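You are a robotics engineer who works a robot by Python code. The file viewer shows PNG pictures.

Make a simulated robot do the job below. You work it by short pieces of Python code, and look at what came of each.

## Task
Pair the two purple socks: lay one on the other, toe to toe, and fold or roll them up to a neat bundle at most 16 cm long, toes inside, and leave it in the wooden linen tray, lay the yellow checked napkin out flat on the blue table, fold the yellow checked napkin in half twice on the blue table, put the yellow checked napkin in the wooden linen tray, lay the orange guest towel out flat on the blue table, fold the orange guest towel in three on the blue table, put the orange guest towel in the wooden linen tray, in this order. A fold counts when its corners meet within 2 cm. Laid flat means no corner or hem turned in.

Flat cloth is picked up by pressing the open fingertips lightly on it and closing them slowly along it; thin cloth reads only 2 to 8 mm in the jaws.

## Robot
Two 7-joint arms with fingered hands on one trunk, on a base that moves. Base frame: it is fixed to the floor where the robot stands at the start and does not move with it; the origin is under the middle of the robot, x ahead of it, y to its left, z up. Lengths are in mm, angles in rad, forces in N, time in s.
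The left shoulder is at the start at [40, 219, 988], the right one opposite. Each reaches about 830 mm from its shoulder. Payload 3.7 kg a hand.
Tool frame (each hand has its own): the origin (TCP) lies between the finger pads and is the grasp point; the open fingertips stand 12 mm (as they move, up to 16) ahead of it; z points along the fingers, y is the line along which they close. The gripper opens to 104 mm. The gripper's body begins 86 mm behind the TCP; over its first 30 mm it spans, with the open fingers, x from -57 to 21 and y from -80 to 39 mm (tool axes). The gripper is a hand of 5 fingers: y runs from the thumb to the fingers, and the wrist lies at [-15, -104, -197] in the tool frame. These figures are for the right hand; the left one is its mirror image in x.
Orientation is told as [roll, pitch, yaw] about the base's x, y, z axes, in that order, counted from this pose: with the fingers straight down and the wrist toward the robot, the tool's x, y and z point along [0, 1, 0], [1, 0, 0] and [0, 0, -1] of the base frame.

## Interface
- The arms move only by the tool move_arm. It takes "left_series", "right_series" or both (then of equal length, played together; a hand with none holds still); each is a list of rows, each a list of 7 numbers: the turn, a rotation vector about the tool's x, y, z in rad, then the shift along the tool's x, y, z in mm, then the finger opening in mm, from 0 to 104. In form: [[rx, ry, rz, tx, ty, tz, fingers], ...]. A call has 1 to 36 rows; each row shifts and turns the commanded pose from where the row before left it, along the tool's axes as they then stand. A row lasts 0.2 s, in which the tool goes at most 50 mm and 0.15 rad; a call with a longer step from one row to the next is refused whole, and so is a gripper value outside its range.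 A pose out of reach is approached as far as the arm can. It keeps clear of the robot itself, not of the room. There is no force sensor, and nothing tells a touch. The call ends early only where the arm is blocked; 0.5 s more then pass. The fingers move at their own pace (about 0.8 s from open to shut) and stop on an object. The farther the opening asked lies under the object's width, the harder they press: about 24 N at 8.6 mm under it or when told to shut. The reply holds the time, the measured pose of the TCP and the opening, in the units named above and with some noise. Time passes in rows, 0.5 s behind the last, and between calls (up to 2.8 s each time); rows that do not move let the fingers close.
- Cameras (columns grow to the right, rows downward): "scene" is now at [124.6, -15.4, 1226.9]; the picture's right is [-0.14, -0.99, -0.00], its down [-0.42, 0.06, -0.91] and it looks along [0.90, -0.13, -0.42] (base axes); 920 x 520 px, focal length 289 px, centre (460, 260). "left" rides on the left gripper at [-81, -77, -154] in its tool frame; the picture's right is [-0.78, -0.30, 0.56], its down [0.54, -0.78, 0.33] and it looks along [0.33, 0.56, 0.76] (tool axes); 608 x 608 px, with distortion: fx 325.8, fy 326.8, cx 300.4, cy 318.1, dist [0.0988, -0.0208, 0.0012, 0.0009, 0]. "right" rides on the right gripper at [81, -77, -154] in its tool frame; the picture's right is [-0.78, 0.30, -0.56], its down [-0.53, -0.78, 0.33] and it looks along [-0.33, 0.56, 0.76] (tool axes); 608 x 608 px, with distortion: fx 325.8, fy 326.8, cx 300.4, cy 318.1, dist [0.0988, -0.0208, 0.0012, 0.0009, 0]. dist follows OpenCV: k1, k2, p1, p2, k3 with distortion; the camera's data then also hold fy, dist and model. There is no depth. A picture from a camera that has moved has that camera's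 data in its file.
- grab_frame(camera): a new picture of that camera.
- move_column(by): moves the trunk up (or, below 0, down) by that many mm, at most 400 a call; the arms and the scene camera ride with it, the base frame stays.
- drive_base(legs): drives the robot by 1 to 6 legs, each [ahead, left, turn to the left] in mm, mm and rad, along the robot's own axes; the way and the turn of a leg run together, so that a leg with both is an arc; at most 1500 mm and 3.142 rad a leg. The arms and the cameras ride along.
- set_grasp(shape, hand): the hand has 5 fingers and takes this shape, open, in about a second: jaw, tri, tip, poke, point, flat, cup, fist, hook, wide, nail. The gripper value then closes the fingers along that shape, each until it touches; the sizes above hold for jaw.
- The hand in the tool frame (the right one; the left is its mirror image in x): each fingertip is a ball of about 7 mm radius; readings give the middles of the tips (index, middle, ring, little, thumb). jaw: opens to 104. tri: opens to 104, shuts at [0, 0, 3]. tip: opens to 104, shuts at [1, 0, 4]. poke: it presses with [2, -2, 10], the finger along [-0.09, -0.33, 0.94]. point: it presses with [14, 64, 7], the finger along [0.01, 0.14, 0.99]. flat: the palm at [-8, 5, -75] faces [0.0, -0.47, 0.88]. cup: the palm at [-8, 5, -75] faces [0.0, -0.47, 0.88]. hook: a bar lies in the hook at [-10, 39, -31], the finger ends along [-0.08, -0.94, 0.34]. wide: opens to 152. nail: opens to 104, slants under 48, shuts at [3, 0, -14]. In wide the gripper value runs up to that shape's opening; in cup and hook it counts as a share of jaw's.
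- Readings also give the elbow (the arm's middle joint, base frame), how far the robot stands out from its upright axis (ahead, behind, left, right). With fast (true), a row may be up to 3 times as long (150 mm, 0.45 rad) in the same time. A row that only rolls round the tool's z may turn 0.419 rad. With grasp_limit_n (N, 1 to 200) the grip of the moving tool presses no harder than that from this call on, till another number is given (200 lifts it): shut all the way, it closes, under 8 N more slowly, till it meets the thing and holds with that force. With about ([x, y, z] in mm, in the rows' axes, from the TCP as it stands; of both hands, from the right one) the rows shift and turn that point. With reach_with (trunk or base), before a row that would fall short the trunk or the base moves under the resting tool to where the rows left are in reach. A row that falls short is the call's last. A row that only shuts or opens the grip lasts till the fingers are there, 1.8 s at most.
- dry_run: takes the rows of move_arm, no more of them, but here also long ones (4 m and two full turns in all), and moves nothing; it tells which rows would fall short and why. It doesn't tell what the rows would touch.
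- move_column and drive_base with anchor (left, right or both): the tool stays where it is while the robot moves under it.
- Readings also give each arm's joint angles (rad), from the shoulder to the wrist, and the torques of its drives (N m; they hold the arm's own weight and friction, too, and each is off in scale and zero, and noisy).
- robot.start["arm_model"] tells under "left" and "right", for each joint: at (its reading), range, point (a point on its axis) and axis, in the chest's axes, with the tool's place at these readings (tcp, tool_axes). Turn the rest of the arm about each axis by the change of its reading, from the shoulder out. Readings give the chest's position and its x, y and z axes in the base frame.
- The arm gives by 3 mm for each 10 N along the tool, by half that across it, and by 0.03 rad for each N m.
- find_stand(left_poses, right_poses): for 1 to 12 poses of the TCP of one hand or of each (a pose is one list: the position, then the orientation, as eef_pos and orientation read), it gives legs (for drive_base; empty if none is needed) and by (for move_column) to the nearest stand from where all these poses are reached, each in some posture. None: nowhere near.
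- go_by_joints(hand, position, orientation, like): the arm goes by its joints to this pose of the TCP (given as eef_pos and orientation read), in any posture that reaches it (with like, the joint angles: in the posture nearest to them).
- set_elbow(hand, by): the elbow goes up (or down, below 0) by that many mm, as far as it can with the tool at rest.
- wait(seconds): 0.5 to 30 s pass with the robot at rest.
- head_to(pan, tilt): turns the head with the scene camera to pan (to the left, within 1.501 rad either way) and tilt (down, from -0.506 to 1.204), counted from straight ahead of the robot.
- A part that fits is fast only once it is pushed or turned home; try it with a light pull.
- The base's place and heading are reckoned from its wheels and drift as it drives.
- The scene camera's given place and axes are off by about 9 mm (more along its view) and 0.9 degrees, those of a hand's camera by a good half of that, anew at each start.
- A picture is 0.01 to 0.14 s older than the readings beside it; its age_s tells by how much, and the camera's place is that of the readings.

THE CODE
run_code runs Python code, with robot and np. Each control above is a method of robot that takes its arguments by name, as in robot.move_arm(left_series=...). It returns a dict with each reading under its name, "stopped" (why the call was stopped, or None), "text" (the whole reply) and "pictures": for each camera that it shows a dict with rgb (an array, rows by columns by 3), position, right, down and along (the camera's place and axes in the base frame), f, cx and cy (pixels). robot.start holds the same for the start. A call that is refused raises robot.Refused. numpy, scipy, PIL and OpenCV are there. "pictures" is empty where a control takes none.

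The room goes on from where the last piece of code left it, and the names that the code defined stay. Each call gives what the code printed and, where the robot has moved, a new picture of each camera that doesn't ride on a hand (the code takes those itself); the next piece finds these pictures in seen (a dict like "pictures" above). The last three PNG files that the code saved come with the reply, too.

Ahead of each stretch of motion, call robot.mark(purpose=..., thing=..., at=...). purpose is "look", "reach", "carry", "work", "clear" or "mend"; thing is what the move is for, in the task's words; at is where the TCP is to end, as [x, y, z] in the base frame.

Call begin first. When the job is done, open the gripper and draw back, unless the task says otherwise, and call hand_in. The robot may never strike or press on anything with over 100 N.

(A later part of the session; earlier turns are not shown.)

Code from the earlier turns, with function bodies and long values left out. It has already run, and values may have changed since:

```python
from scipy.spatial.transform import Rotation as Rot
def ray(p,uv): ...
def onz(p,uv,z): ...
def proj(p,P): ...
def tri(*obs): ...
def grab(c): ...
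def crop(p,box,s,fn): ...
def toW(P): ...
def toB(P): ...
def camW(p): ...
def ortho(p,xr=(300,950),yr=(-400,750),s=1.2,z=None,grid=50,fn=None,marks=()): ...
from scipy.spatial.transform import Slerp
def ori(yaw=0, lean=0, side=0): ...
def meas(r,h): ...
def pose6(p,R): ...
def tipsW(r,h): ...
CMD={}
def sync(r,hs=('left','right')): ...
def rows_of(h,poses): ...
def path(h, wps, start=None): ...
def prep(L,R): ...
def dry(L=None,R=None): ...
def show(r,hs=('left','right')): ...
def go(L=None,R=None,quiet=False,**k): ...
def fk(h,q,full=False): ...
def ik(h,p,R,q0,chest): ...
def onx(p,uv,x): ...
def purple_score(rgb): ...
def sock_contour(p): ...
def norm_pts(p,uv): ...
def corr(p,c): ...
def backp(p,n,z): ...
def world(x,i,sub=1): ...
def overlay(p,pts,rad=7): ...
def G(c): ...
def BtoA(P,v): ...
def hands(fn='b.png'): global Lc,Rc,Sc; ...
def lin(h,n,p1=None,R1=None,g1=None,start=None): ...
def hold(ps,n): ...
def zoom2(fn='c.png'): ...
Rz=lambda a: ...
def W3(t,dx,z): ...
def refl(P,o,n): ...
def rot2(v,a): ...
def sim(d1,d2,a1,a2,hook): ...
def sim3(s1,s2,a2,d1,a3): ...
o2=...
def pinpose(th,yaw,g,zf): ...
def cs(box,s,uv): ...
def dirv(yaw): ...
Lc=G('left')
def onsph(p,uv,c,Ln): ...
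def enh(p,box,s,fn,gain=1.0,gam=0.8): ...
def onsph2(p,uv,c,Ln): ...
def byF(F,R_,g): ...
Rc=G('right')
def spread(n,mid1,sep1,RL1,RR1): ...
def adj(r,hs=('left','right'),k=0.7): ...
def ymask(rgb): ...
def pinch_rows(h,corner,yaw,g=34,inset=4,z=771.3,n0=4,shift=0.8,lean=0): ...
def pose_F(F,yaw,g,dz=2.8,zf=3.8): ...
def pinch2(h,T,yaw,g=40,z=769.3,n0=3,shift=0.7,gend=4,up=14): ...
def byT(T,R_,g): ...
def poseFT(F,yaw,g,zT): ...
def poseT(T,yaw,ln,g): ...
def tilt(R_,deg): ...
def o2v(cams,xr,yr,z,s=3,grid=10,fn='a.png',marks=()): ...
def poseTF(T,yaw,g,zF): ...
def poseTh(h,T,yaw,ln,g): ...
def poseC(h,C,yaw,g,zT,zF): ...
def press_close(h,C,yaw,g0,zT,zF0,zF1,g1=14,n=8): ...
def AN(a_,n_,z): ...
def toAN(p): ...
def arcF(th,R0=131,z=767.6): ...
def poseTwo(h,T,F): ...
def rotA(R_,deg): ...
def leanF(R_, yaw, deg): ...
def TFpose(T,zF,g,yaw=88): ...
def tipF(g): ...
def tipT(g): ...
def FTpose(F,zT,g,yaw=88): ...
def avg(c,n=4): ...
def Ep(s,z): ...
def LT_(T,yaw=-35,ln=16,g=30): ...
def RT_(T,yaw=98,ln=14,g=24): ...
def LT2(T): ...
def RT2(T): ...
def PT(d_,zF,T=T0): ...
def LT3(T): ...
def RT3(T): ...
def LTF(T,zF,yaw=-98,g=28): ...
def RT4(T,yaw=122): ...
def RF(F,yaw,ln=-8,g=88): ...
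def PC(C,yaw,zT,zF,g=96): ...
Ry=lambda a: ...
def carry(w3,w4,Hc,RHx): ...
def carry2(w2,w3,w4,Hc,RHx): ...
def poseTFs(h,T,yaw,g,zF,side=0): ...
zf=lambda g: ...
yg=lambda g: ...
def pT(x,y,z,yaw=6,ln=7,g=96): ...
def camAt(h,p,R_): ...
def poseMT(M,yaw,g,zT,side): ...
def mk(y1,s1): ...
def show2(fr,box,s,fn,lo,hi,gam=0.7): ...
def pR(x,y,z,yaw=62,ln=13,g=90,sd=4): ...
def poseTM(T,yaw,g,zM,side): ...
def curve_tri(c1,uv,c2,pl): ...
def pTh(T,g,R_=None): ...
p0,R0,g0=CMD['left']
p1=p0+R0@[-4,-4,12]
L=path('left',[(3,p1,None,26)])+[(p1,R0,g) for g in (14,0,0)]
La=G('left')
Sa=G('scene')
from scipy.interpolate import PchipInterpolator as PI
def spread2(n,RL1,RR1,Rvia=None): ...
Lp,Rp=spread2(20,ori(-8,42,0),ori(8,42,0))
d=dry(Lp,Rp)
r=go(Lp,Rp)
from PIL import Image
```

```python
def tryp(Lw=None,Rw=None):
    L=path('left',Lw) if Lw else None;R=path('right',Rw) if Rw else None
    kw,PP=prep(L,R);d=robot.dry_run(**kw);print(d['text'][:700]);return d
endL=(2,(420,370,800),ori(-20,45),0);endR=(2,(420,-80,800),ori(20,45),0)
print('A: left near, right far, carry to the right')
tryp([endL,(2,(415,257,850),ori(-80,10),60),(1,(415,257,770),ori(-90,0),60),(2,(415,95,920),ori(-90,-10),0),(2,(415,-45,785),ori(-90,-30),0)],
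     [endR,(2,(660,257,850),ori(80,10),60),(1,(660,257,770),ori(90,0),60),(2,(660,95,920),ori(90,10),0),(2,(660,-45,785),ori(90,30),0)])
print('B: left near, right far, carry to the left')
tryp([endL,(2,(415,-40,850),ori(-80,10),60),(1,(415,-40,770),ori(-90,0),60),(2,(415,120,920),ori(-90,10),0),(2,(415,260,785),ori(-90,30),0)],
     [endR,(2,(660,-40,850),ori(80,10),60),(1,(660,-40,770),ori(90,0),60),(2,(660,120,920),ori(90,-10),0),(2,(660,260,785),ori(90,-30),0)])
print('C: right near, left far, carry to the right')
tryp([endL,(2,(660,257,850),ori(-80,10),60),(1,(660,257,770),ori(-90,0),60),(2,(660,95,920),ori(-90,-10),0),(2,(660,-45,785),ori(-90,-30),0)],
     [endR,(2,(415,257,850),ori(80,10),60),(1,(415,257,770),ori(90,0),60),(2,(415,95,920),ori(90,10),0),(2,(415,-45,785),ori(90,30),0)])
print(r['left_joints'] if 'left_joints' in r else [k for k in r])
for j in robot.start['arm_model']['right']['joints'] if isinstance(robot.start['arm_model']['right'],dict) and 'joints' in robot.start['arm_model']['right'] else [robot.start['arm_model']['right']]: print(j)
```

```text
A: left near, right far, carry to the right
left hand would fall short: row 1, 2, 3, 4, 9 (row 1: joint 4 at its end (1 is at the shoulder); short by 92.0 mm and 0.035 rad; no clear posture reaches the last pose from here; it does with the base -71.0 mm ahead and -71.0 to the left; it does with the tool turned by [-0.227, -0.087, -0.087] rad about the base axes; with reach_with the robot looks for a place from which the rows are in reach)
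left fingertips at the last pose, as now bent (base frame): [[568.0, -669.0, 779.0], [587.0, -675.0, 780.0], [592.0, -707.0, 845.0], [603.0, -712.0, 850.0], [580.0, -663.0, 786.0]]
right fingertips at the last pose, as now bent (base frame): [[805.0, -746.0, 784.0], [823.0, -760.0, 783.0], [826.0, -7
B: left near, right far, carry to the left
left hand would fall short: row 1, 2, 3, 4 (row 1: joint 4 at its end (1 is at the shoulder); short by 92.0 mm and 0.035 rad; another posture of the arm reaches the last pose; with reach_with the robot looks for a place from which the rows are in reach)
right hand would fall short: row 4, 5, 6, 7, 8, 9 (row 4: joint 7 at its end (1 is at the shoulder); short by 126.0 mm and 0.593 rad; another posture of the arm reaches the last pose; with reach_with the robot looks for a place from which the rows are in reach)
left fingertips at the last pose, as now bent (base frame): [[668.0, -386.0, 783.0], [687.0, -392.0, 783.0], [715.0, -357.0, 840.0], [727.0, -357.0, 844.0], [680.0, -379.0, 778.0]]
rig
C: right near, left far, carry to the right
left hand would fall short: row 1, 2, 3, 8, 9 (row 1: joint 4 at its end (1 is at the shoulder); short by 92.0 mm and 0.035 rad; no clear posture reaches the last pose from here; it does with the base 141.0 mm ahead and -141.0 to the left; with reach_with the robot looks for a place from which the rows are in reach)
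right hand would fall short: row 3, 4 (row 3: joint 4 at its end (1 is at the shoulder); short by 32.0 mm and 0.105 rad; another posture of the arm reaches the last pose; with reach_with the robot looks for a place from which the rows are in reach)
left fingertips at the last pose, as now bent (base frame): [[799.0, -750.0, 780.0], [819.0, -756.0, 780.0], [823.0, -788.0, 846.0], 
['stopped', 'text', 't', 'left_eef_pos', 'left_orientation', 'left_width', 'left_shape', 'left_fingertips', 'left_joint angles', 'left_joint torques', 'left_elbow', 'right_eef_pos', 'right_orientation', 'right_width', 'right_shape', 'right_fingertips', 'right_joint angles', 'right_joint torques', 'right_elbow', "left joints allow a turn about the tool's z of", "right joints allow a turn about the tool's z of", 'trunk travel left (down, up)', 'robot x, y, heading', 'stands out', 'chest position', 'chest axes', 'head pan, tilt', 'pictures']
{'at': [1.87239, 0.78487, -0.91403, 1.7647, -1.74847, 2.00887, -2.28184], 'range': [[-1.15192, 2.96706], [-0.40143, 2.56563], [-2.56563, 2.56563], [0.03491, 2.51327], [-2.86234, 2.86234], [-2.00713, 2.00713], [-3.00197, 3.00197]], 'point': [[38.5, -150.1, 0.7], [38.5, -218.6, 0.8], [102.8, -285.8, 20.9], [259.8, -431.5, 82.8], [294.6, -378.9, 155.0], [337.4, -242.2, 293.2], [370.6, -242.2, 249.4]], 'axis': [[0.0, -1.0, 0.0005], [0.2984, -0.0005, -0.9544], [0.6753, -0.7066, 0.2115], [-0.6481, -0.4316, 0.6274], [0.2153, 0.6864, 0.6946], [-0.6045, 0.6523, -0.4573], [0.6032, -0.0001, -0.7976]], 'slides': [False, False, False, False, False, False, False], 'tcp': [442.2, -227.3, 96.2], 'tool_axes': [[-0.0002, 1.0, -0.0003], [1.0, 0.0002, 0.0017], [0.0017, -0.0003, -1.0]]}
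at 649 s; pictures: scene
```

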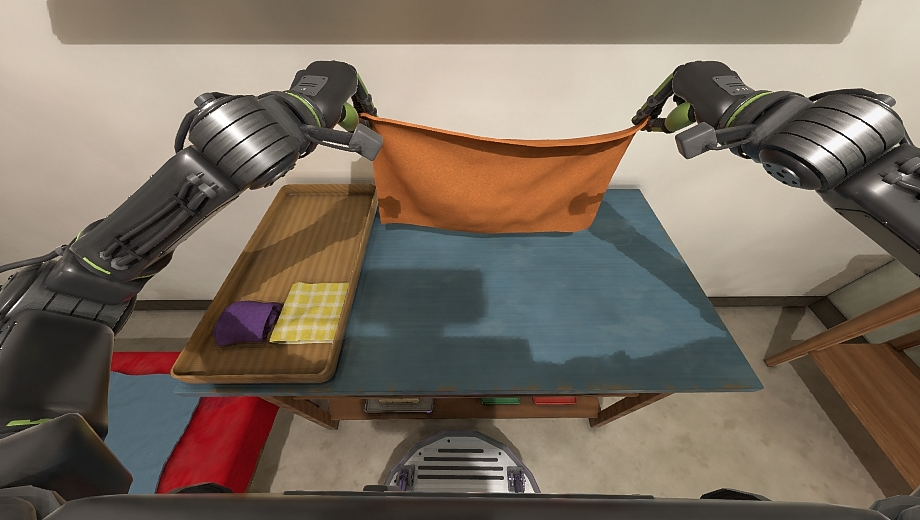

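```python
import re
def tryp(Lw=None,Rw=None,sh=(0,0,0),tag=''):
    f=lambda W:[(n,np.array(p,float)-np.array(sh),R_,g) for n,p,R_,g in W]
    L=path('left',f(Lw)) if Lw else None;R=path('right',f(Rw)) if Rw else None
    kw,PP=prep(L,R);d=robot.dry_run(**kw)
    print(tag,' | '.join(l[:230] for l in d['text'].split('\n') if 'fingertips' not in l));return d
def layW(yc,yw=8,l1=45):
    W=[(800,1050,42),(700,1005,42),(600,975,42),(510,915,44),(445,840,l1),(412,790,l1)]
    return [(2,(x,yc+224,z),ori(-yw,l),0) for x,z,l in W],[(2,(x,yc-224,z),ori(yw,l),0) for x,z,l in W]
for yc in (135,170):
  for dz in (0,60,100):
    for yw in (8,20):
        a,b=layW(yc,yw);tryp(a,b,(0,0,dz),f'yc{yc} dz{dz} yaw{yw}')
print(r['trunk travel left (down, up)'],r['chest position'])
```

```text
yc135 dz0 yaw8 left hand would fall short: row 7, 8, 9, 10, 11, 12 (row 7: joint 4 at its end (1 is at the shoulder); short by 46.0 mm and 0.0 rad; another posture of the arm reaches the last pose; with reach_with the robot looks for a place fro | right hand would fall short: row 8, 9 (row 8: joint 4 at its end (1 is at the shoulder); short by 36.0 mm and 0.0 rad; another posture of the arm reaches the last pose; with reach_with the robot looks for a place from which the ro
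yc135 dz0 yaw20 left hand would fall short: row 7, 8, 9, 10, 11, 12 (row 7: joint 4 at its end (1 is at the shoulder); short by 23.0 mm and 0.0 rad; another posture of the arm reaches the last pose; with reach_with the robot looks for a place fro
yc135 dz60 yaw8 every row is in reach
yc135 dz60 yaw20 every row is in reach
yc135 dz100 yaw8 every row is in reach
yc135 dz100 yaw20 every row is in reach
yc170 dz0 yaw8 left hand would fall short: row 7, 8, 9, 10, 11, 12 (row 7: joint 4 at its end (1 is at the shoulder); short by 46.0 mm and 0.0 rad; another posture of the arm reaches the last pose; with reach_with the robot looks for a place fro | right hand would fall short: row 7, 8, 9, 10, 11, 12 (row 7: joint 4 at its end (1 is at the shoulder); short by 22.0 mm and 0.0 rad; another posture of the arm reaches the last pose; with reach_with the robot looks for a place fr
yc170 dz0 yaw20 left hand would fall short: row 7, 8, 9, 10, 11 (row 7: joint 4 at its end (1 is at the shoulder); short by 10.0 mm and 0.0 rad; another posture of the arm reaches the last pose; with reach_with the robot looks for a place from wh
yc170 dz60 yaw8 every row is in reach
yc170 dz60 yaw20 every row is in reach
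yc170 dz100 yaw8 every row is in reach
yc170 dz100 yaw20 every row is in reach
[-363.0, 108.0] [396.2, -351.3, 1126.2]
at 654 s; pictures: scene
```

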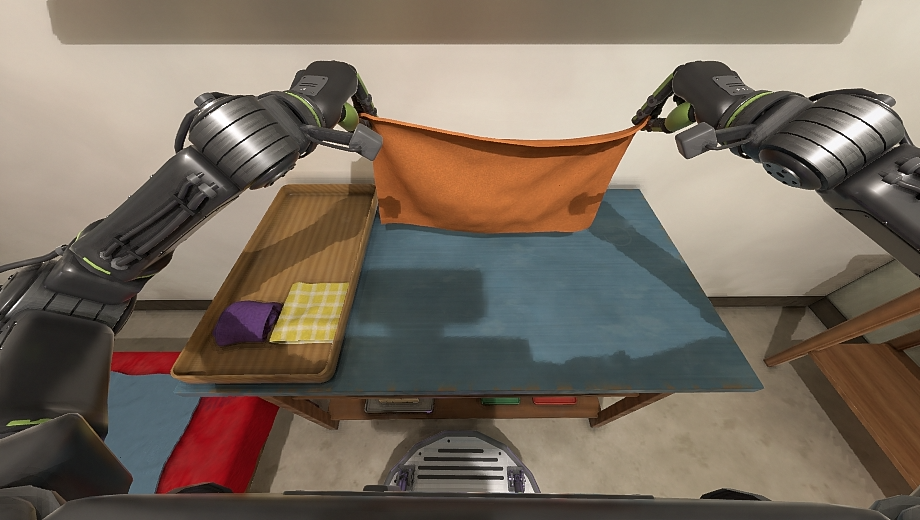

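```python
def foldW(y0,y1,xl,xr,tilt=30,yl=-90,yr=90,sl=0,sr=0):
    d=np.sign(y1-y0);ya=90*d
    out=[]
    for x,yaw,sd,pre in ((xl,yl,sl,[(2,(560,400,900),ori(-40,25),60)]),(xr,yr,sr,[(2,(560,-60,900),ori(30,25),60)])):
        R0=ori(yaw,0,sd)
        out.append(pre+[(2,(x,y0,830),R0,60),(1,(x,y0,770),R0,60),(2,(x,(y0+y1)/2,920),leanF(R0,ya,tilt/2),0),(2,(x,y1,785),leanF(R0,ya,tilt),0)])
    return out
for dz in (0,60):
  for dy in (0,-100):
    a,b=foldW(217,-105,415,660);tryp(a,b,(0,dy,dz),f'A dz{dz} dy{dy}:')
for dz in (0,60):
  for dy in (0,-80):
    a,b=foldW(23,345,660,415);tryp(a,b,(0,dy,dz),f'D dz{dz} dy{dy}:')
```

```text
A dz0 dy0: left hand would fall short: row 9 (row 9: joint 2 at its end (1 is at the shoulder); short by 96.0 mm and 0.122 rad; no clear posture reaches the last pose from here; it does with the base 0.0 mm ahead and -100.0 to the left; it d
A dz0 dy-100: every row is in reach
A dz60 dy0: left hand would fall short: row 9 (row 9: joint 2 at its end (1 is at the shoulder); short by 101.0 mm and 0.14 rad; no clear posture reaches the last pose from here; it does with the base 0.0 mm ahead and -100.0 to the left and t | right hand would fall short: row 9 (row 9: the arm is stretched; short by 34.0 mm and 0.052 rad; the last pose is in reach with the trunk moved by -100.0 mm; with reach_with the robot looks for a place from which the rows are in r
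A dz60 dy-100: left hand would fall short: row 9 (row 9: the arm would meet the robot's body; short by 10.0 mm and 0.017 rad; the last pose is in reach with the trunk moved by -50.0 mm; with reach_with the robot looks for a place from which the 
D dz0 dy0: every row is in reach
D dz0 dy-80: right hand would fall short: row 9 (row 9: joint 2 at its end (1 is at the shoulder); short by 20.0 mm and 0.017 rad; no clear posture reaches the last pose from here; it does with the base 71.0 mm ahead and 71.0 to the left; it d
D dz60 dy0: left hand would fall short: row 5 (row 5: joint 2 at its end (1 is at the shoulder); short by 20.0 mm and 0.0 rad; another posture of the arm reaches the last pose; with reach_with the robot looks for a place from which the rows a
D dz60 dy-80: right hand would fall short: row 9 (row 9: the arm would meet the robot's body; short by 28.0 mm and 0.035 rad; no clear posture reaches the last pose from here; it does with the base 71.0 mm ahead and 71.0 to the left; it does wi
at 657 s; pictures: scene
```

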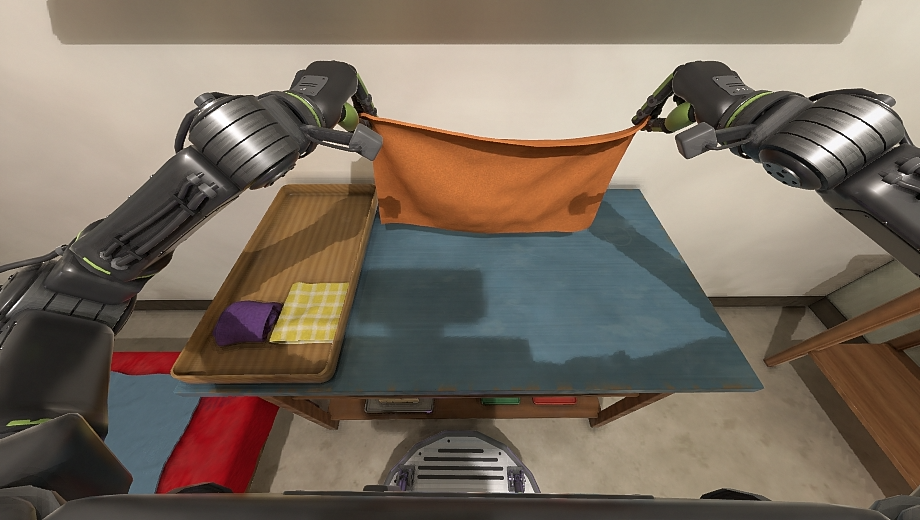

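```python
for yc in (75,90):
  for dz in (0,40,70):
    a,b=layW(yc,12);tryp(a,b,(0,0,dz),f'lay yc{yc} dz{dz}')
  for dz in (-40,0,30):
    a,b=foldW(yc-82,yc+245,662,415);tryp(a,b,(0,0,dz),f'D yc{yc} dz{dz}:')
```

```text
lay yc75 dz0 left hand would fall short: row 7, 8, 9, 10, 11, 12 (row 7: joint 4 at its end (1 is at the shoulder); short by 30.0 mm and 0.0 rad; another posture of the arm reaches the last pose; with reach_with the robot looks for a place fro
lay yc75 dz40 every row is in reach
lay yc75 dz70 every row is in reach
D yc75 dz-40: every row is in reach
D yc75 dz0: left hand would fall short: row 5 (row 5: the arm would meet the robot's body; short by 18.0 mm and 0.0 rad; another posture of the arm reaches the last pose; with reach_with the robot looks for a place from which the rows are in 
D yc75 dz30: left hand would fall short: row 5 (row 5: the arm would meet the robot's body; short by 48.0 mm and 0.0 rad; another posture of the arm reaches the last pose; with reach_with the robot looks for a place from which the rows are in 
lay yc90 dz0 left hand would fall short: row 7, 8, 9, 10, 11, 12 (row 7: joint 4 at its end (1 is at the shoulder); short by 36.0 mm and 0.0 rad; another posture of the arm reaches the last pose; with reach_with the robot looks for a place fro
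lay yc90 dz40 every row is in reach
lay yc90 dz70 every row is in reach
D yc90 dz-40: every row is in reach
D yc90 dz0: every row is in reach
D yc90 dz30: left hand would fall short: row 5 (row 5: the arm would meet the robot's body; short by 21.0 mm and 0.0 rad; another posture of the arm reaches the last pose; with reach_with the robot looks for a place from which the rows are in
at 661 s; pictures: scene
```

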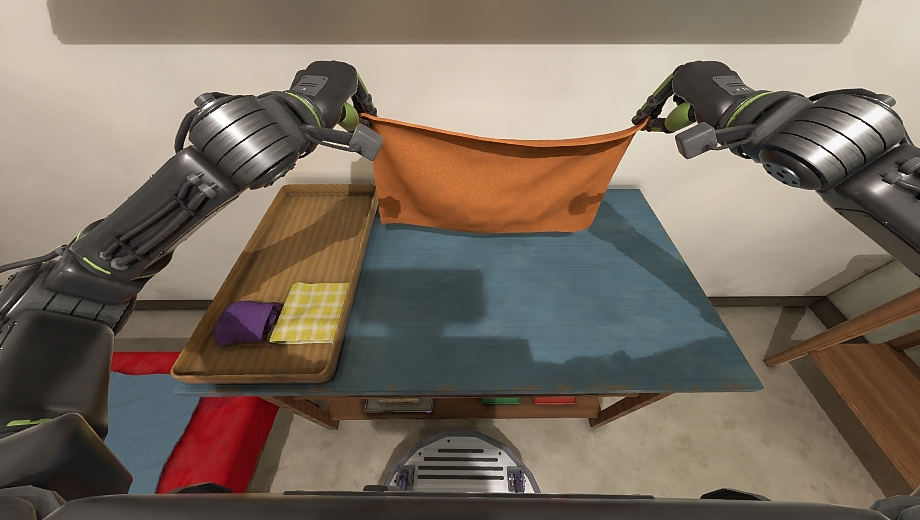

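```python
robot.mark(purpose='work',thing='orange guest towel (lay out flat)',at=list(toB((432,319,803))))
r=robot.move_column(by=50,anchor='both');print(r['stopped'],r['chest position']);show(r,['left','right'])
yc=95
W=[(5,(785,1065,42,8,447)),(3,(725,1012,42,8,448)),(4,(620,962,42,9,448)),(4,(520,898,44,10,448)),(3,(458,835,46,10,448)),(3,(432,803,48,10,448))]
Lp=path('left',[(n,(x,yc+s/2,z),ori(-yw,l),0) for n,(x,z,l,yw,s) in W]);Rp=path('right',[(n,(x,yc-s/2,z),ori(yw,l),0) for n,(x,z,l,yw,s) in W])
d=dry(Lp,Rp)
if 'short' not in d['text']:
    r=go(Lp,Rp);hands()
    o2([Sc],(340,800),(-220,440),763,s=1.6)
```

```text
None [396.1, -350.9, 1176.6]
left at [ 688.5  355.2 1103.7] err [-1.5  1.2 -1.3] rot err(mrad) [-3.4 -2.5 -5.1] w 0.0 cmd 0 tipz [1103.5 1102.6 1149.5 1152.3 1096.3]
    q [0.997, 0.843, -0.871, 2.215, 0.237, -1.196, 1.033] tau [12.3, 3.52, 6.43, 1.88, -1.13, 0.37, 0.06]
right at [ 693.1  -84.  1105.1] err [ 3.1 -0.   0.1] rot err(mrad) [-2.5  1.7  0.4] w 0.0 cmd 0 tipz [1104.3 1101.8 1151.1 1153.8 1099.2]
    q [0.92, 1.262, -0.803, 2.135, 0.452, -0.768, 1.025] tau [8.37, 5.13, 8.11, 0.97, -0.72, 0.41, -0.02]
left_series 22 max step 32.0 max turn 0.012
right_series 22 max step 32.0 max turn 0.012
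every row is in reach
left fingertips at the last pose, as now bent (base frame): [[716.0, -345.0, 804.0], [726.0, -327.0, 803.0], [682.0, -285.0, 844.0], [684.0, -273.0, 847.0], [713.0, -333.0, 795.0]]
right fingertips at the last pose, as now bent (base frame): [[578.0, -749.0, 803.0], [568.0, -768.0, 800.0], [516.0, -775.0, 845.0], [509.0, -786.0, 847.0], [570.0, -760.0, 798.0]]
t 668.7
left at [429.9 319.6 803.7] err [-2.1  0.6  0.7] rot err(mrad) [ 1.5  0.5 -5. ] w 0.0 cmd 0.0 tipz [804.1 803.3 844.6 847.1 796. ]
    q [-0.068, 0.857, -1.312, 2.152, -1.457, -1.176, 1.826] tau [2.07, 5.31, 1.82, 5.84, -1.2, -0.57, 0.05]
right at [ 434.1 -129.2  803.3] err [ 2.1 -0.2  0.3] rot err(mrad) [ 2.3  6.2 -3.8] w 0.0 cmd 0.0 tipz [803.1 799.7 844.2 846.3 797.2]
    q [-0.63, 1.339, -0.675, 2.018, -1.67, -1.089, 2.559] tau [0.73, 7.67, 3.43, 2.35, -0.47, -1.13, 0.03]
at 669 s; pictures: scene, b.png, a.png
```

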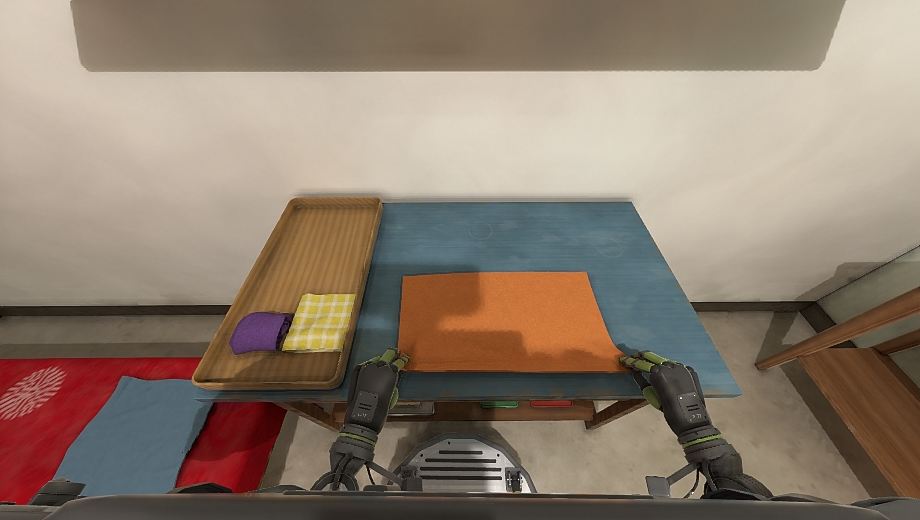

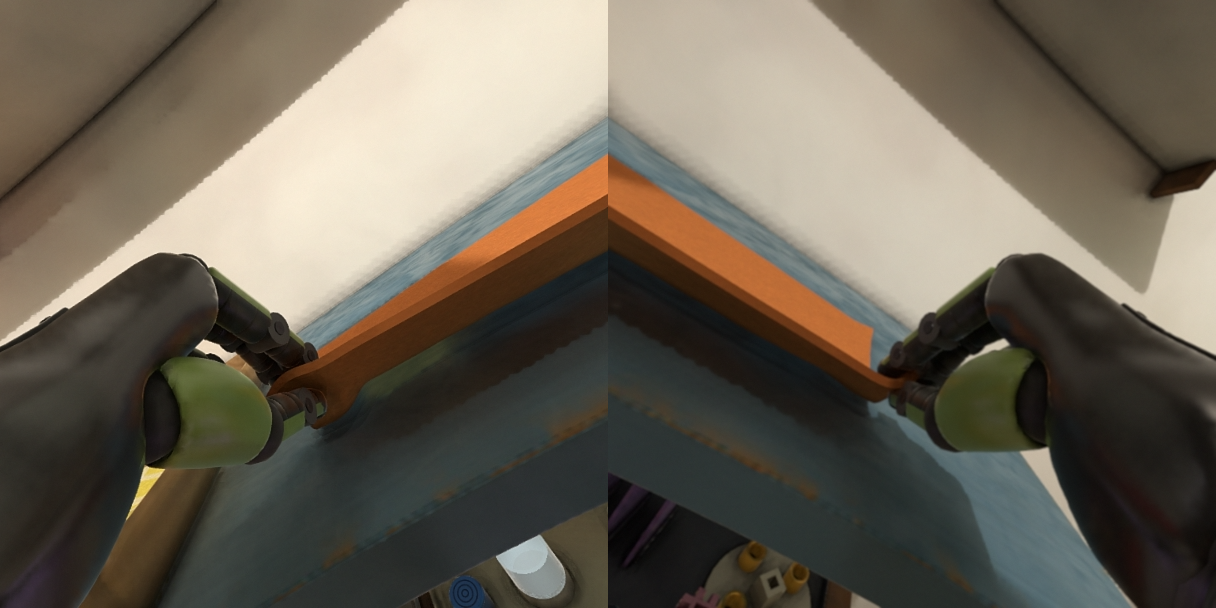

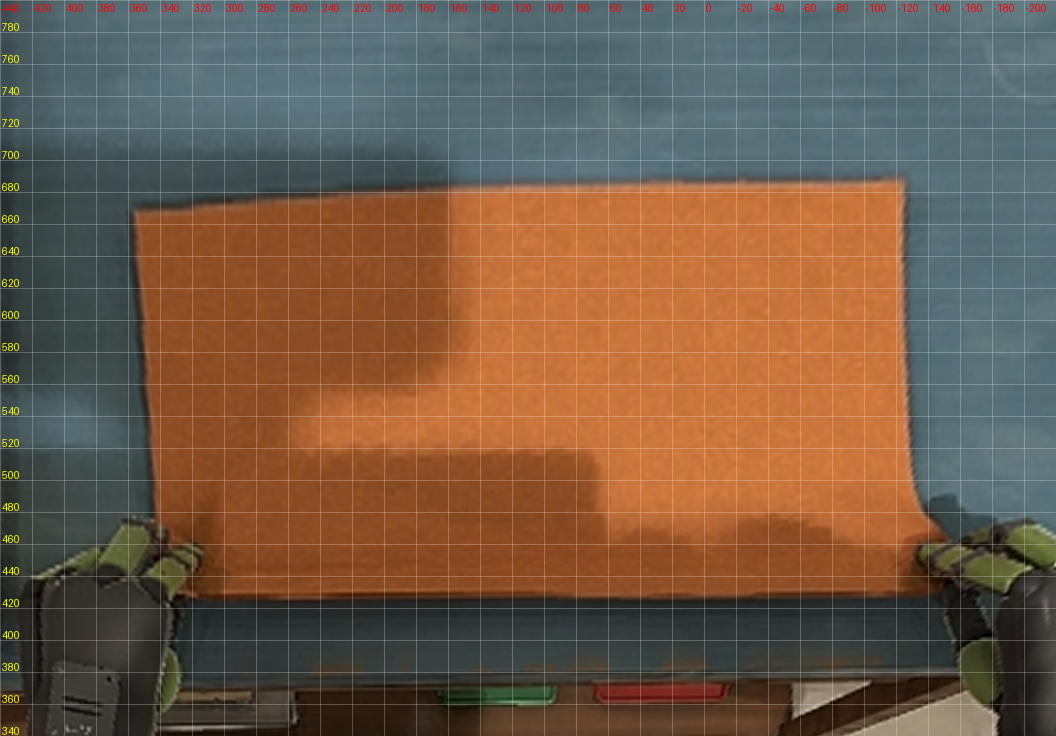

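```python
enh(Lc,(220,300,420,470),4,'c.png',1.6,0.7);enh(Rc,(200,300,400,470),4,'d.png',1.6,0.7)
Image.fromarray(np.hstack([np.array(Image.open('c.png')),np.array(Image.open('d.png'))])).save('c.png')
enh(Sc,(330,250,690,420),4,'d.png',1.3,0.8)
print(tipsW(r,'left').round(1),tipsW(r,'right').round(1))
```

```text
[[434.5 308.9 804.1]
 [438.6 329.  803.3]
 [383.3 352.8 844.6]
 [382.  365.8 847.1]
 [427.4 318.5 796. ]] [[ 437.3 -117.3  803.1]
 [ 434.1 -139.2  799.7]
 [ 388.5 -163.1  844.2]
 [ 384.5 -175.3  846.3]
 [ 433.3 -130.2  797.2]]
at 669 s; pictures: c.png, d.png
```

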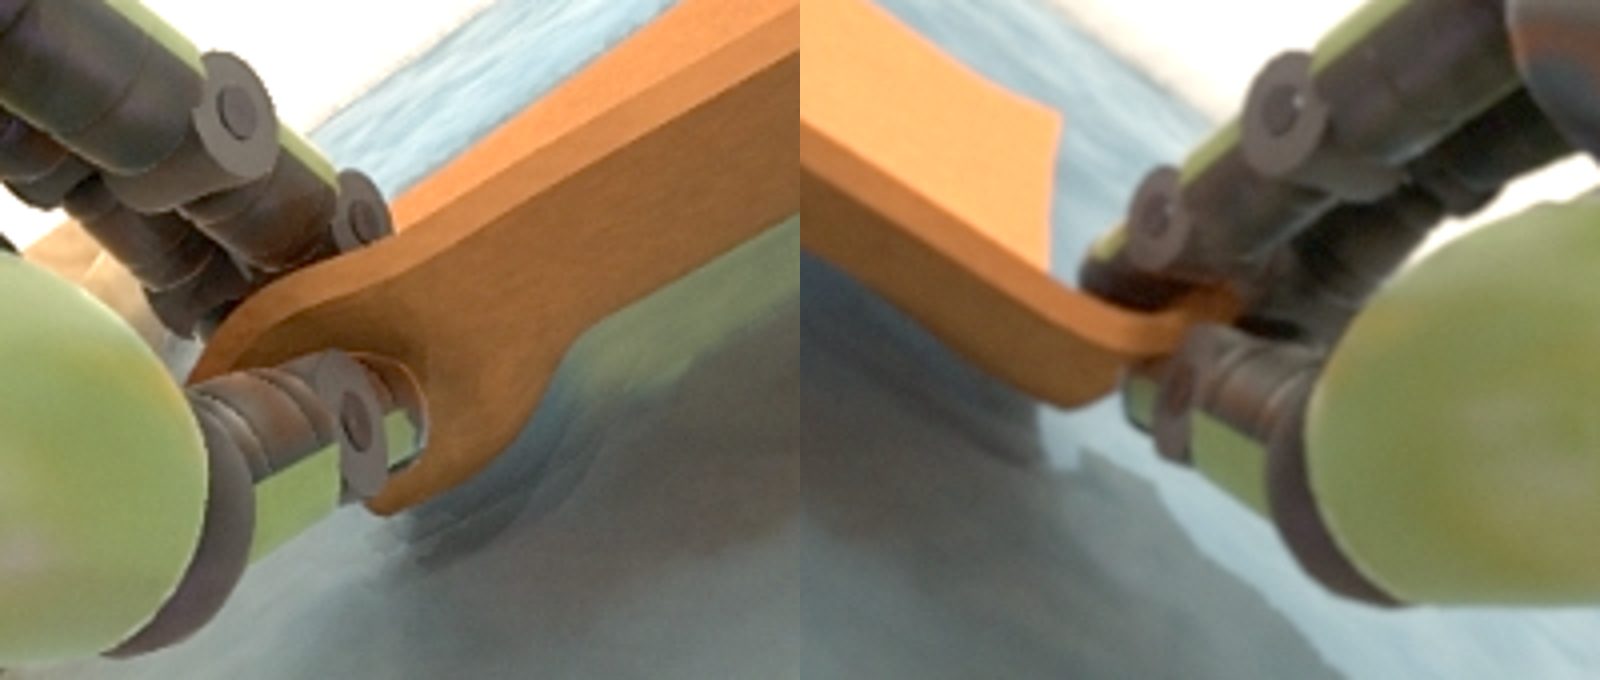

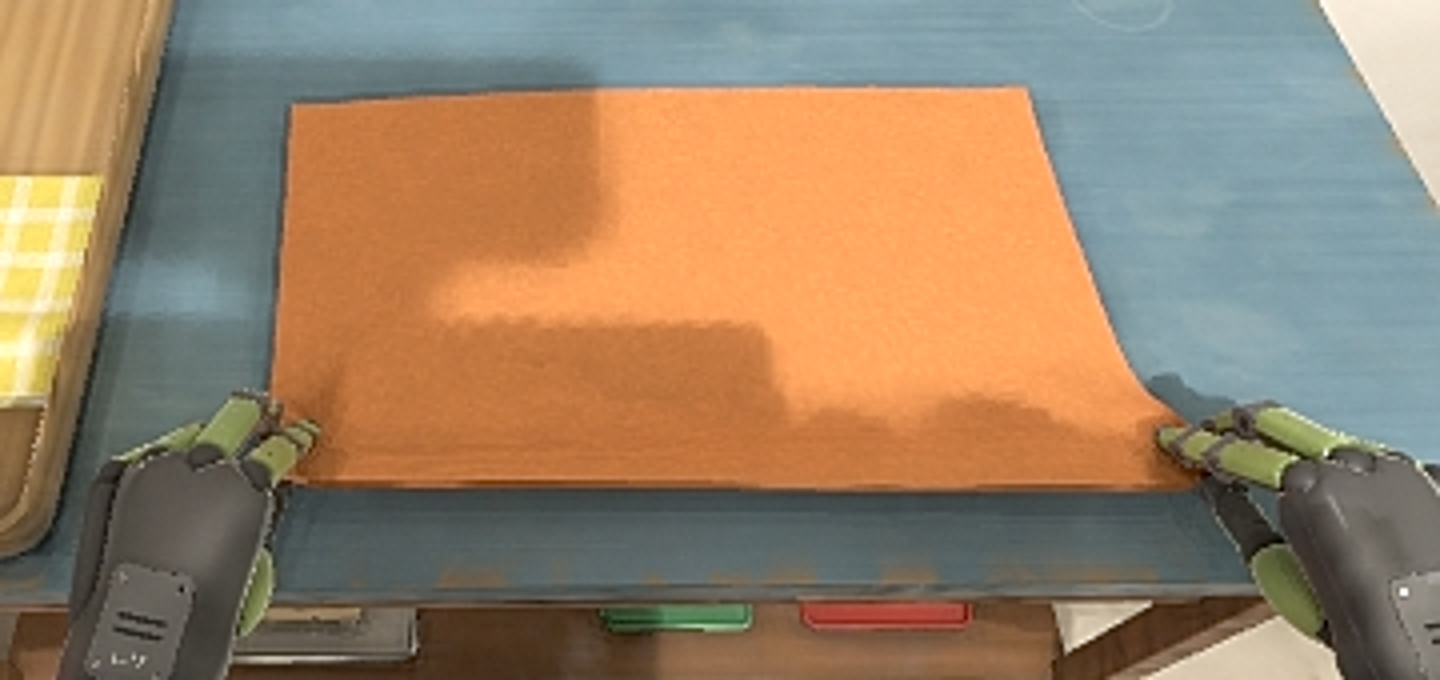

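```python
robot.mark(purpose='work',thing='orange guest towel (lay out flat)',at=list(toB((425,320,781))))
Lp=path('left',[(4,(425,320,781),ori(-10,50),0)]);Rp=path('right',[(4,(421,-130,781),ori(10,50),0)])
r=go(Lp,Rp)
robot.mark(purpose='clear',thing='orange guest towel',at=list(toB((365,345,830))))
Lp=path('left',[(2,(424,322,785),ori(-10,48),22),(3,(395,338,788),ori(-12,46),30),(3,(366,345,805),ori(-16,42),36),(3,(365,345,850),ori(-24,32),44)])
Rp=path('right',[(2,(420,-131,785),ori(10,48),22),(3,(392,-144,788),ori(12,46),30),(3,(366,-150,805),ori(16,42),36),(3,(365,-145,850),ori(24,32),44)])
d=dry(Lp,Rp)
if 'short' not in d['text']:
    r=go(Lp,Rp);hands()
    o2([Sc],(340,740),(-220,440),763,s=1.8)
```

```text
t 670.6
left at [424.2 321.  781.9] err [-0.8  1.   0.9] rot err(mrad) [-6.6 -4.3 -2.4] w 0.0 cmd 0.0 tipz [782.6 781.7 820.5 822.8 774.1]
    q [-0.084, 0.822, -1.33, 2.039, -1.56, -1.199, 1.937] tau [1.03, 4.88, 1.54, 5.98, -1.12, -0.7, -0.01]
right at [ 423.5 -130.4  781.6] err [ 2.5 -0.4  0.6] rot err(mrad) [ 2.1  3.1 -4.5] w 0.0 cmd 0.0 tipz [781.6 778.  820.6 822.4 775.5]
    q [-0.611, 1.243, -0.707, 1.911, -1.784, -1.114, 2.615] tau [-0.71, 8.53, 3.21, 2.87, -0.42, -1.2, -0.1]
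left_series 11 max step 18.5 max turn 0.074
right_series 11 max step 18.6 max turn 0.074
left hand would fall short: row 11 (row 11: joint 4 at its end (1 is at the shoulder); short by 7.0 mm and 0.035 rad; the last pose is in reach with the trunk moved by 50.0 mm; with reach_with the robot looks for a place from which the rows are in reach)
left fingertips at the last pose, as now bent (base frame): [[659.0, -297.0, 848.0], [672.0, -282.0, 848.0], [650.0, -241.0, 904.0], [656.0, -230.0, 907.0], [657.0, -284.0, 843.0]]
right fingertips at the last pose, as now bent (base frame): [[507.0, -741.0, 849.0], [501.0, -762.0, 848.0], [467.0, -780.0, 905.0], [464.0, -792.0, 908.0], [500.0, -753.0, 846.0]]
at 671 s; pictures: scene
```

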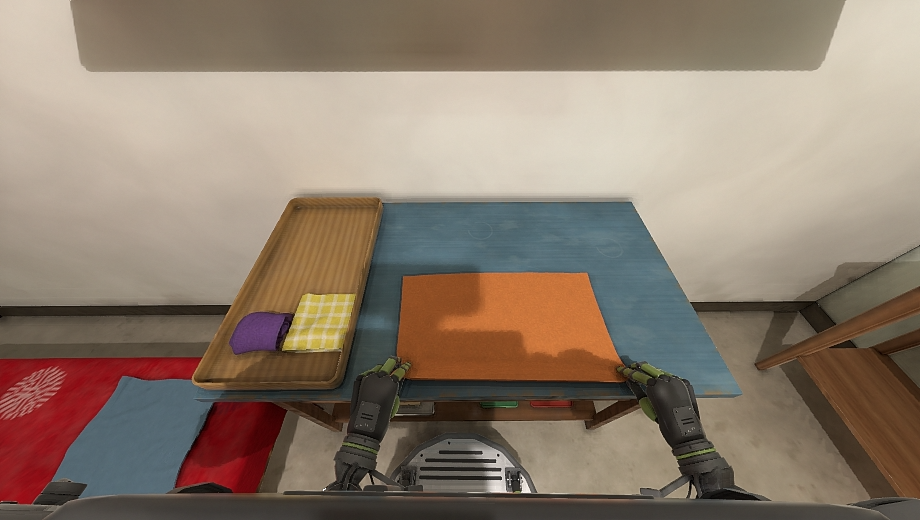

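```python
robot.mark(purpose='clear',thing='orange guest towel',at=list(toB((362,348,815))))
Lp=path('left',[(2,(424,322,785),ori(-10,48),22),(3,(395,338,788),ori(-12,46),30),(4,(362,348,815),ori(-18,40),40)])
Rp=path('right',[(2,(420,-131,785),ori(10,48),22),(3,(392,-144,788),ori(12,46),30),(4,(362,-150,815),ori(18,40),40)])
d=dry(Lp,Rp)
if 'short' not in d['text']:
    r=go(Lp,Rp);hands()
    o2([Sc],(340,740),(-220,440),763,s=1.8)
```

```text
left_series 9 max step 13.5 max turn 0.037
right_series 9 max step 12.7 max turn 0.037
every row is in reach
left fingertips at the last pose, as now bent (base frame): [[658.0, -294.0, 814.0], [670.0, -278.0, 814.0], [638.0, -234.0, 863.0], [642.0, -222.0, 866.0], [656.0, -281.0, 807.0]]
right fingertips at the last pose, as now bent (base frame): [[503.0, -745.0, 815.0], [496.0, -766.0, 813.0], [452.0, -780.0, 864.0], [448.0, -792.0, 867.0], [496.0, -757.0, 810.0]]
t 673.2
left at [359.7 350.6 815.2] err [-2.3  2.6  0.2] rot err(mrad) [-2.3 -2.2 -6.1] w 39.9 cmd 40.0 tipz [829.6 829.7 853.  857.  795.5]
    q [-0.178, 1.121, -1.377, 2.332, -1.497, -1.115, 1.878] tau [1.01, 7.34, 1.01, 6.1, -1.14, -0.24, 0.01]
right at [ 364.6 -149.7  815.5] err [2.6 0.3 0.5] rot err(mrad) [ 0.8  2.5 -0.9] w 41.1 cmd 40.0 tipz [830.1 830.  853.1 857.7 795.2]
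    q [-0.815, 1.642, -0.796, 2.072, -1.719, -1.288, 2.677] tau [0.98, 6.7, 1.87, 1.71, -0.69, -0.96, 0.1]
at 673 s; pictures: scene, b.png, a.png
```

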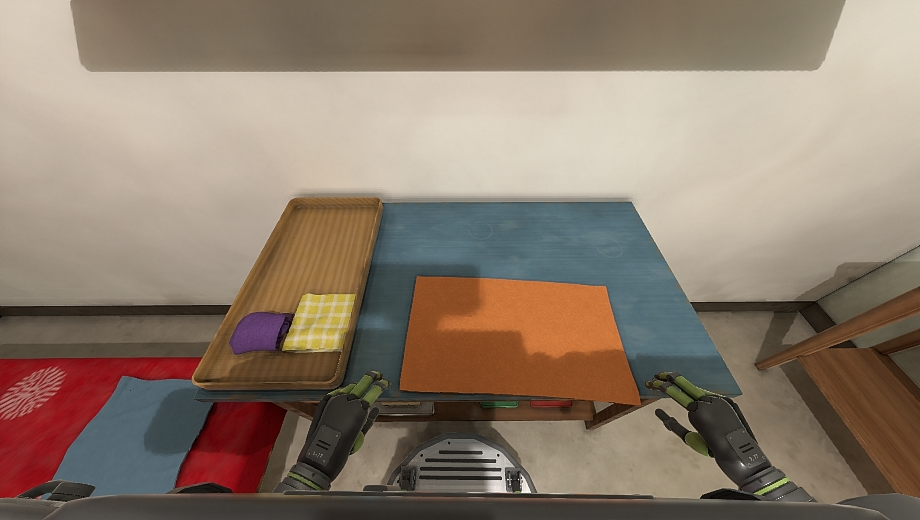

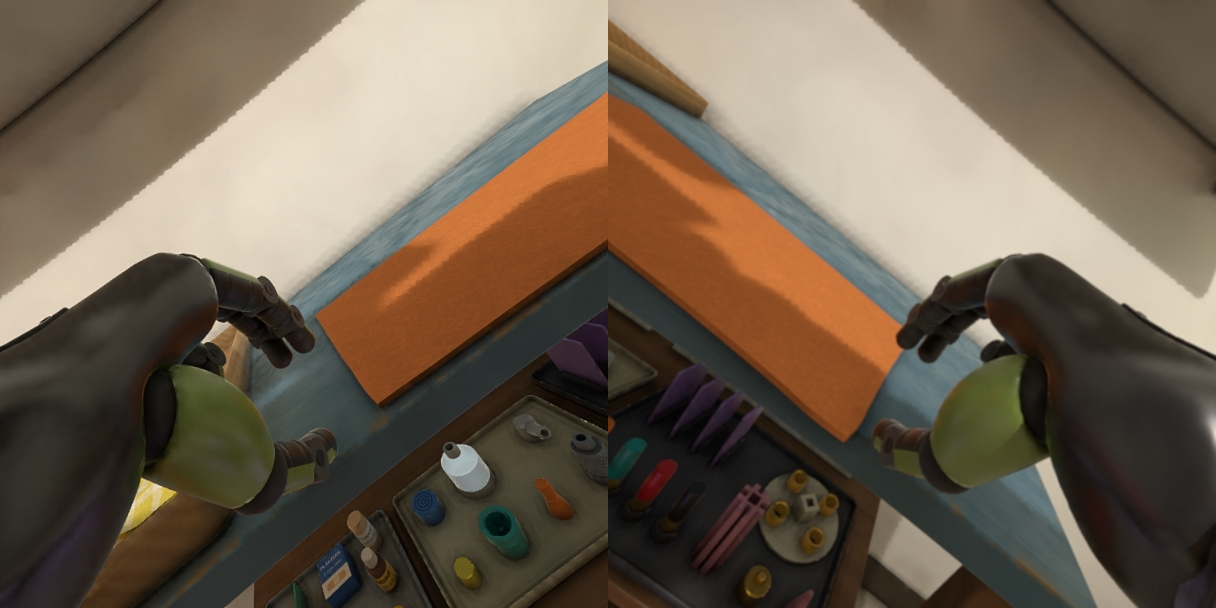

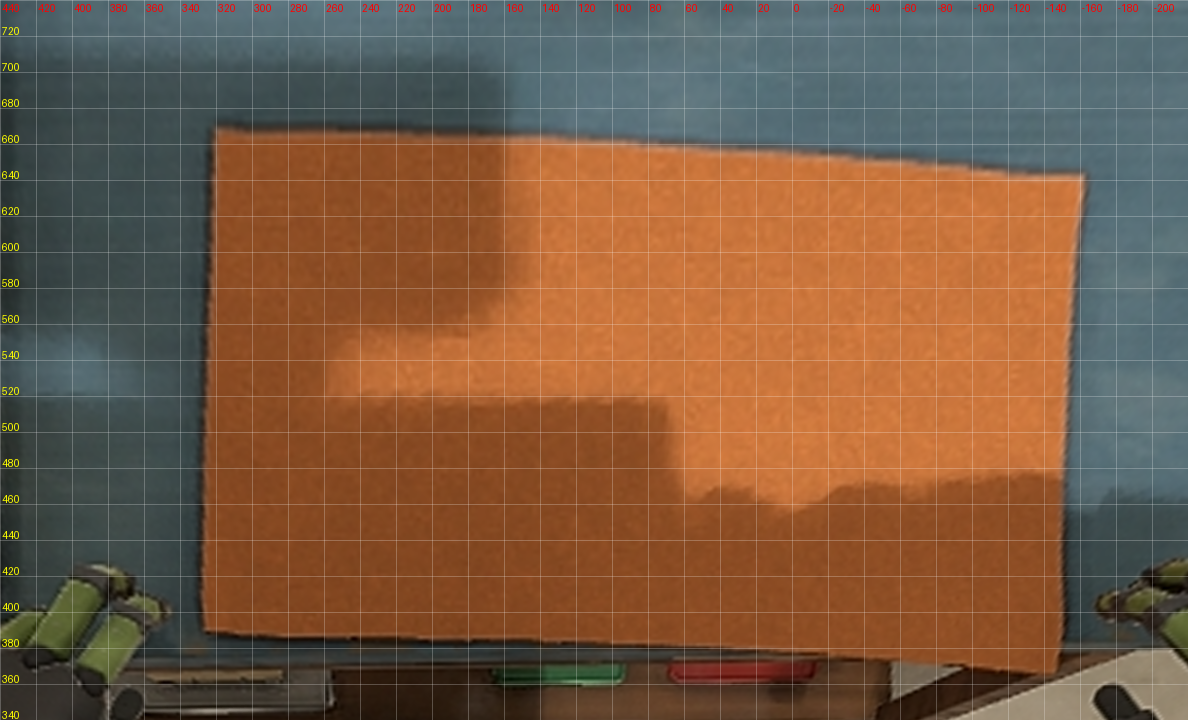

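```python
robot.mark(purpose='mend',thing='orange guest towel (slide the overhanging corner onto the table)',at=list(toB((590,-118,768))))
p0,R0,g0=poseTF((520,-118,770),0,80,770)
print(p0,np.degrees(Rot.from_matrix(R0@ori(0,0).T).as_rotvec()))
Rp=path('right',[(4,(450,-135,845),ori(10,24),64),(4,p0+[-6,0,30],R0,80),(3,p0,R0,80)])
Rp=hold(Rp,1)
Rp+=path('right',[(5,p0+[27,1,0],R0,80)],start=Rp[-1]);Rp=hold(Rp,1)
Rp+=path('right',[(2,p0+[27,1,20],R0,80),(4,(500,-110,860),ori(25,6),80)],start=Rp[-1])
d=dry(None,Rp)
if 'short' not in d['text']:
    r=go(None,Rp);hands()
    o2([Sc],(340,740),(-220,440),765,s=1.8)
```

```text
[ 567.  -118.5  773. ] [ 0.  -0.8  0. ]
right_series 24 max step 37.6 max turn 0.111
right hand would fall short: row 11, 15 (row 11: joint 1, 2 at its end (1 is at the shoulder); short by 8.0 mm and 0.0 rad; another posture of the arm reaches the last pose; with reach_with the robot looks for a place from which the rows are in reach)
right fingertips at the last pose, as now bent (base frame): [[668.0, -752.0, 860.0], [671.0, -769.0, 860.0], [632.0, -789.0, 915.0], [631.0, -800.0, 922.0], [615.0, -766.0, 855.0]]
at 673 s; pictures: scene
```

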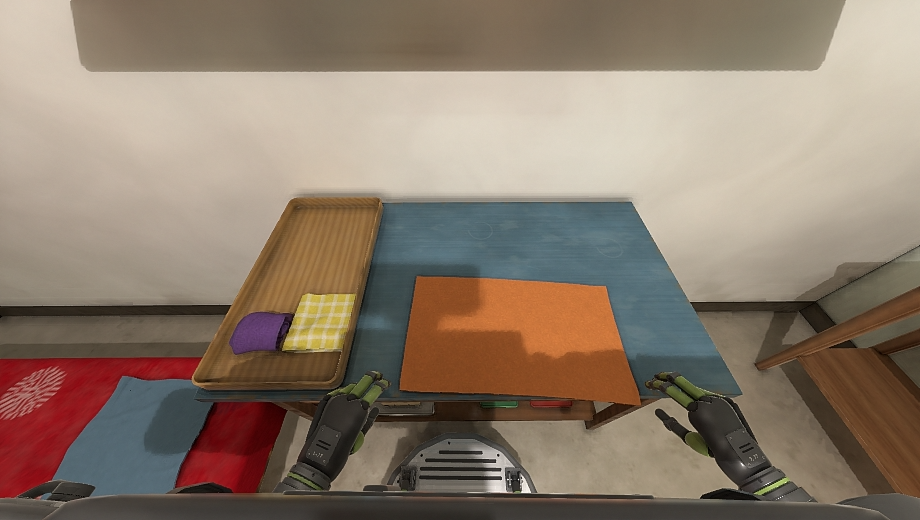

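```python
def dragP(yaw,side=0,T=(522,-128,770)):
    p0,R0,g0=poseTFs('right',T,yaw,80,770,side)
    Rp=path('right',[(4,(450,-135,845),ori(max(yaw,10),24),64),(4,p0+[-6,0,30],R0,80),(3,p0,R0,80)])
    Rp=hold(Rp,1)
    Rp+=path('right',[(5,p0+[27,1,0],R0,80)],start=Rp[-1]);Rp=hold(Rp,1)
    Rp+=path('right',[(2,p0+[27,1,20],R0,80),(4,(520,-100,860),ori(yaw+20,6),80)],start=Rp[-1]);return Rp
for yaw,sd in((15,0),(30,0),(0,8),(0,-8),(45,0)):
    kw,_=prep(None,dragP(yaw,sd));print(yaw,sd,robot.dry_run(**kw)['text'].split('\n')[0][:200])
print(r['right_elbow'],toW(r['right_elbow']),toW(r['left_elbow']))
```

```text
15 0 right hand would fall short: row 11, 15 (row 11: joint 1 at its end (1 is at the shoulder); short by 6.0 mm and 0.0 rad; another posture of the arm reaches the last pose; with reach_with the robot loo
30 0 right hand would fall short: row 11, 15, 17 (row 11: joint 1 at its end (1 is at the shoulder); short by 6.0 mm and 0.0 rad; another posture of the arm reaches the last pose; with reach_with the robot
0 8 right hand would fall short: row 11, 15 (row 11: joint 1, 7 at its end (1 is at the shoulder); short by 6.0 mm and 0.0 rad; another posture of the arm reaches the last pose; with reach_with the robot 
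0 -8 right hand would fall short: row 10, 11, 15 (row 10: joint 1, 2 at its end (1 is at the shoulder); short by 6.0 mm and 0.0 rad; another posture of the arm reaches the last pose; with reach_with the ro
45 0 right hand would fall short: row 4, 5, 6, 16, 20, 21, 22, 23, 24 (row 4: joint 1, 7 at its end (1 is at the shoulder); short by 4.0 mm and 0.017 rad; another posture of the arm reaches the last pose; 
[272.7, -874.9, 1174.7] [ 190.4 -336.9 1174.7] [ 147.2  694.5 1024.4]
at 673 s; pictures: scene
```

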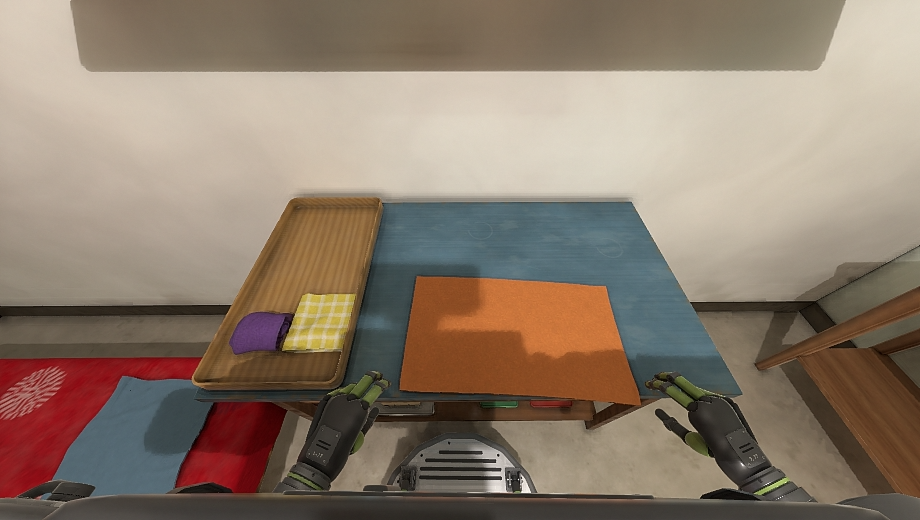

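```python
r=robot.set_elbow(hand='right',by=-130);print(r['stopped'],toW(r['right_elbow']));show(r,['right'])
Rp=dragP(10,0,(522,-126,770))
d=dry(None,Rp)
if 'short' not in d['text']:
    r=go(None,Rp);hands()
    o2([Sc],(340,740),(-220,440),765,s=1.8)
```

```text
None [ 190.4 -336.9 1174.7]
right at [ 364.7 -149.7  815.4] err [2.7 0.3 0.4] rot err(mrad) [-0.7  2.  -2.2] w 40.6 cmd 40.0 tipz [830.  829.9 853.1 857.6 795.1]
    q [-0.815, 1.642, -0.794, 2.072, -1.719, -1.288, 2.676] tau [1.08, 6.52, 1.64, 2.18, -0.53, -1.04, 0.04]
right_series 24 max step 38.1 max turn 0.101
right hand would fall short: row 11, 15 (row 11: joint 1, 2 at its end (1 is at the shoulder); short by 6.0 mm and 0.0 rad; another posture of the arm reaches the last pose; with reach_with the robot looks for a place from which the rows are in reach)
right fingertips at the last pose, as now bent (base frame): [[689.0, -747.0, 859.0], [693.0, -764.0, 859.0], [657.0, -787.0, 915.0], [657.0, -798.0, 921.0], [637.0, -765.0, 855.0]]
at 674 s; pictures: scene
```

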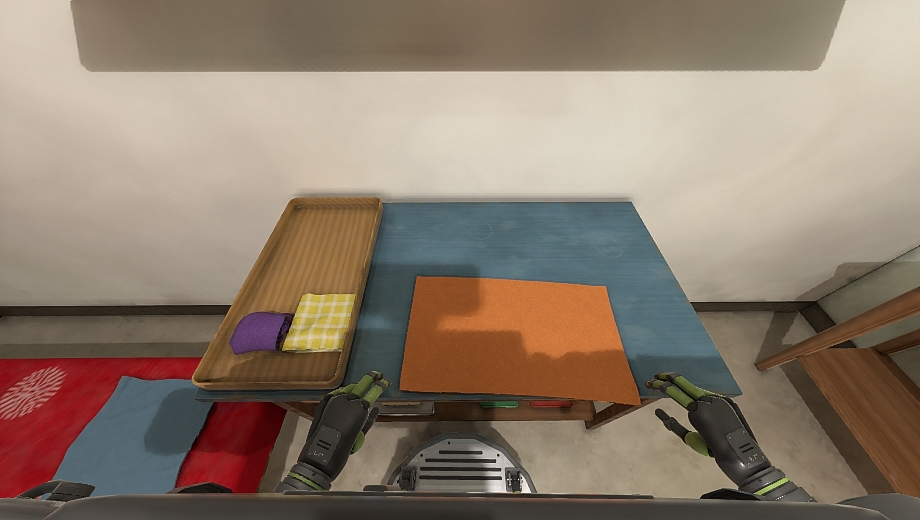

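```python
Rp=dragP(10,0,(522,-126,770))
p0,R0,g0=poseTFs('right',(522,-126,770),10,80,770,0)
Rp1=path('right',[(4,(450,-135,845),ori(12,24),64),(5,p0+[-6,0,40],R0,80)])
d=dry(None,Rp1)
if 'short' not in d['text']:
    r=go(None,Rp1);print(toW(r['right_elbow']))
    Rp=path('right',[(4,p0,R0,80)]);Rp=hold(Rp,1)
    Rp+=path('right',[(5,p0+[27,1,0],R0,80)],start=Rp[-1]);Rp=hold(Rp,1)
    Rp+=path('right',[(2,p0+[27,1,20],R0,80),(4,(520,-100,860),ori(30,6),80)],start=Rp[-1])
    d=dry(None,Rp)
```

```text
right_series 9 max step 28.0 max turn 0.081
every row is in reach
right fingertips at the last pose, as now bent (base frame): [[726.0, -788.0, 810.0], [723.0, -805.0, 810.0], [687.0, -815.0, 868.0], [684.0, -825.0, 875.0], [670.0, -787.0, 810.0]]
t 676.4
right at [ 564.1 -118.1  812.8] err [ 1.8  0.2 -0.2] rot err(mrad) [-5.5  2.3  1.4] w 80.1 cmd 80.0 tipz [808.1 809.3 867.9 874.8 809.5]
    q [-1.025, 2.367, 0.059, 2.026, -0.192, -0.464, 2.395] tau [10.26, 3.08, 3.93, -0.64, -0.39, -0.63, 0.03]
[ 379.4 -237.8 1279.2]
right_series 17 max step 32.2 max turn 0.090
right hand would fall short: row 4, 8 (row 4: joint 1, 2 at its end (1 is at the shoulder); short by 6.0 mm and 0.0 rad; another posture of the arm reaches the last pose; with reach_with the robot looks for a place from which the rows are in reach)
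right fingertips at the last pose, as now bent (base frame): [[709.0, -743.0, 861.0], [712.0, -760.0, 861.0], [657.0, -787.0, 914.0], [657.0, -798.0, 921.0], [618.0, -769.0, 852.0]]
at 676 s; pictures: scene
```

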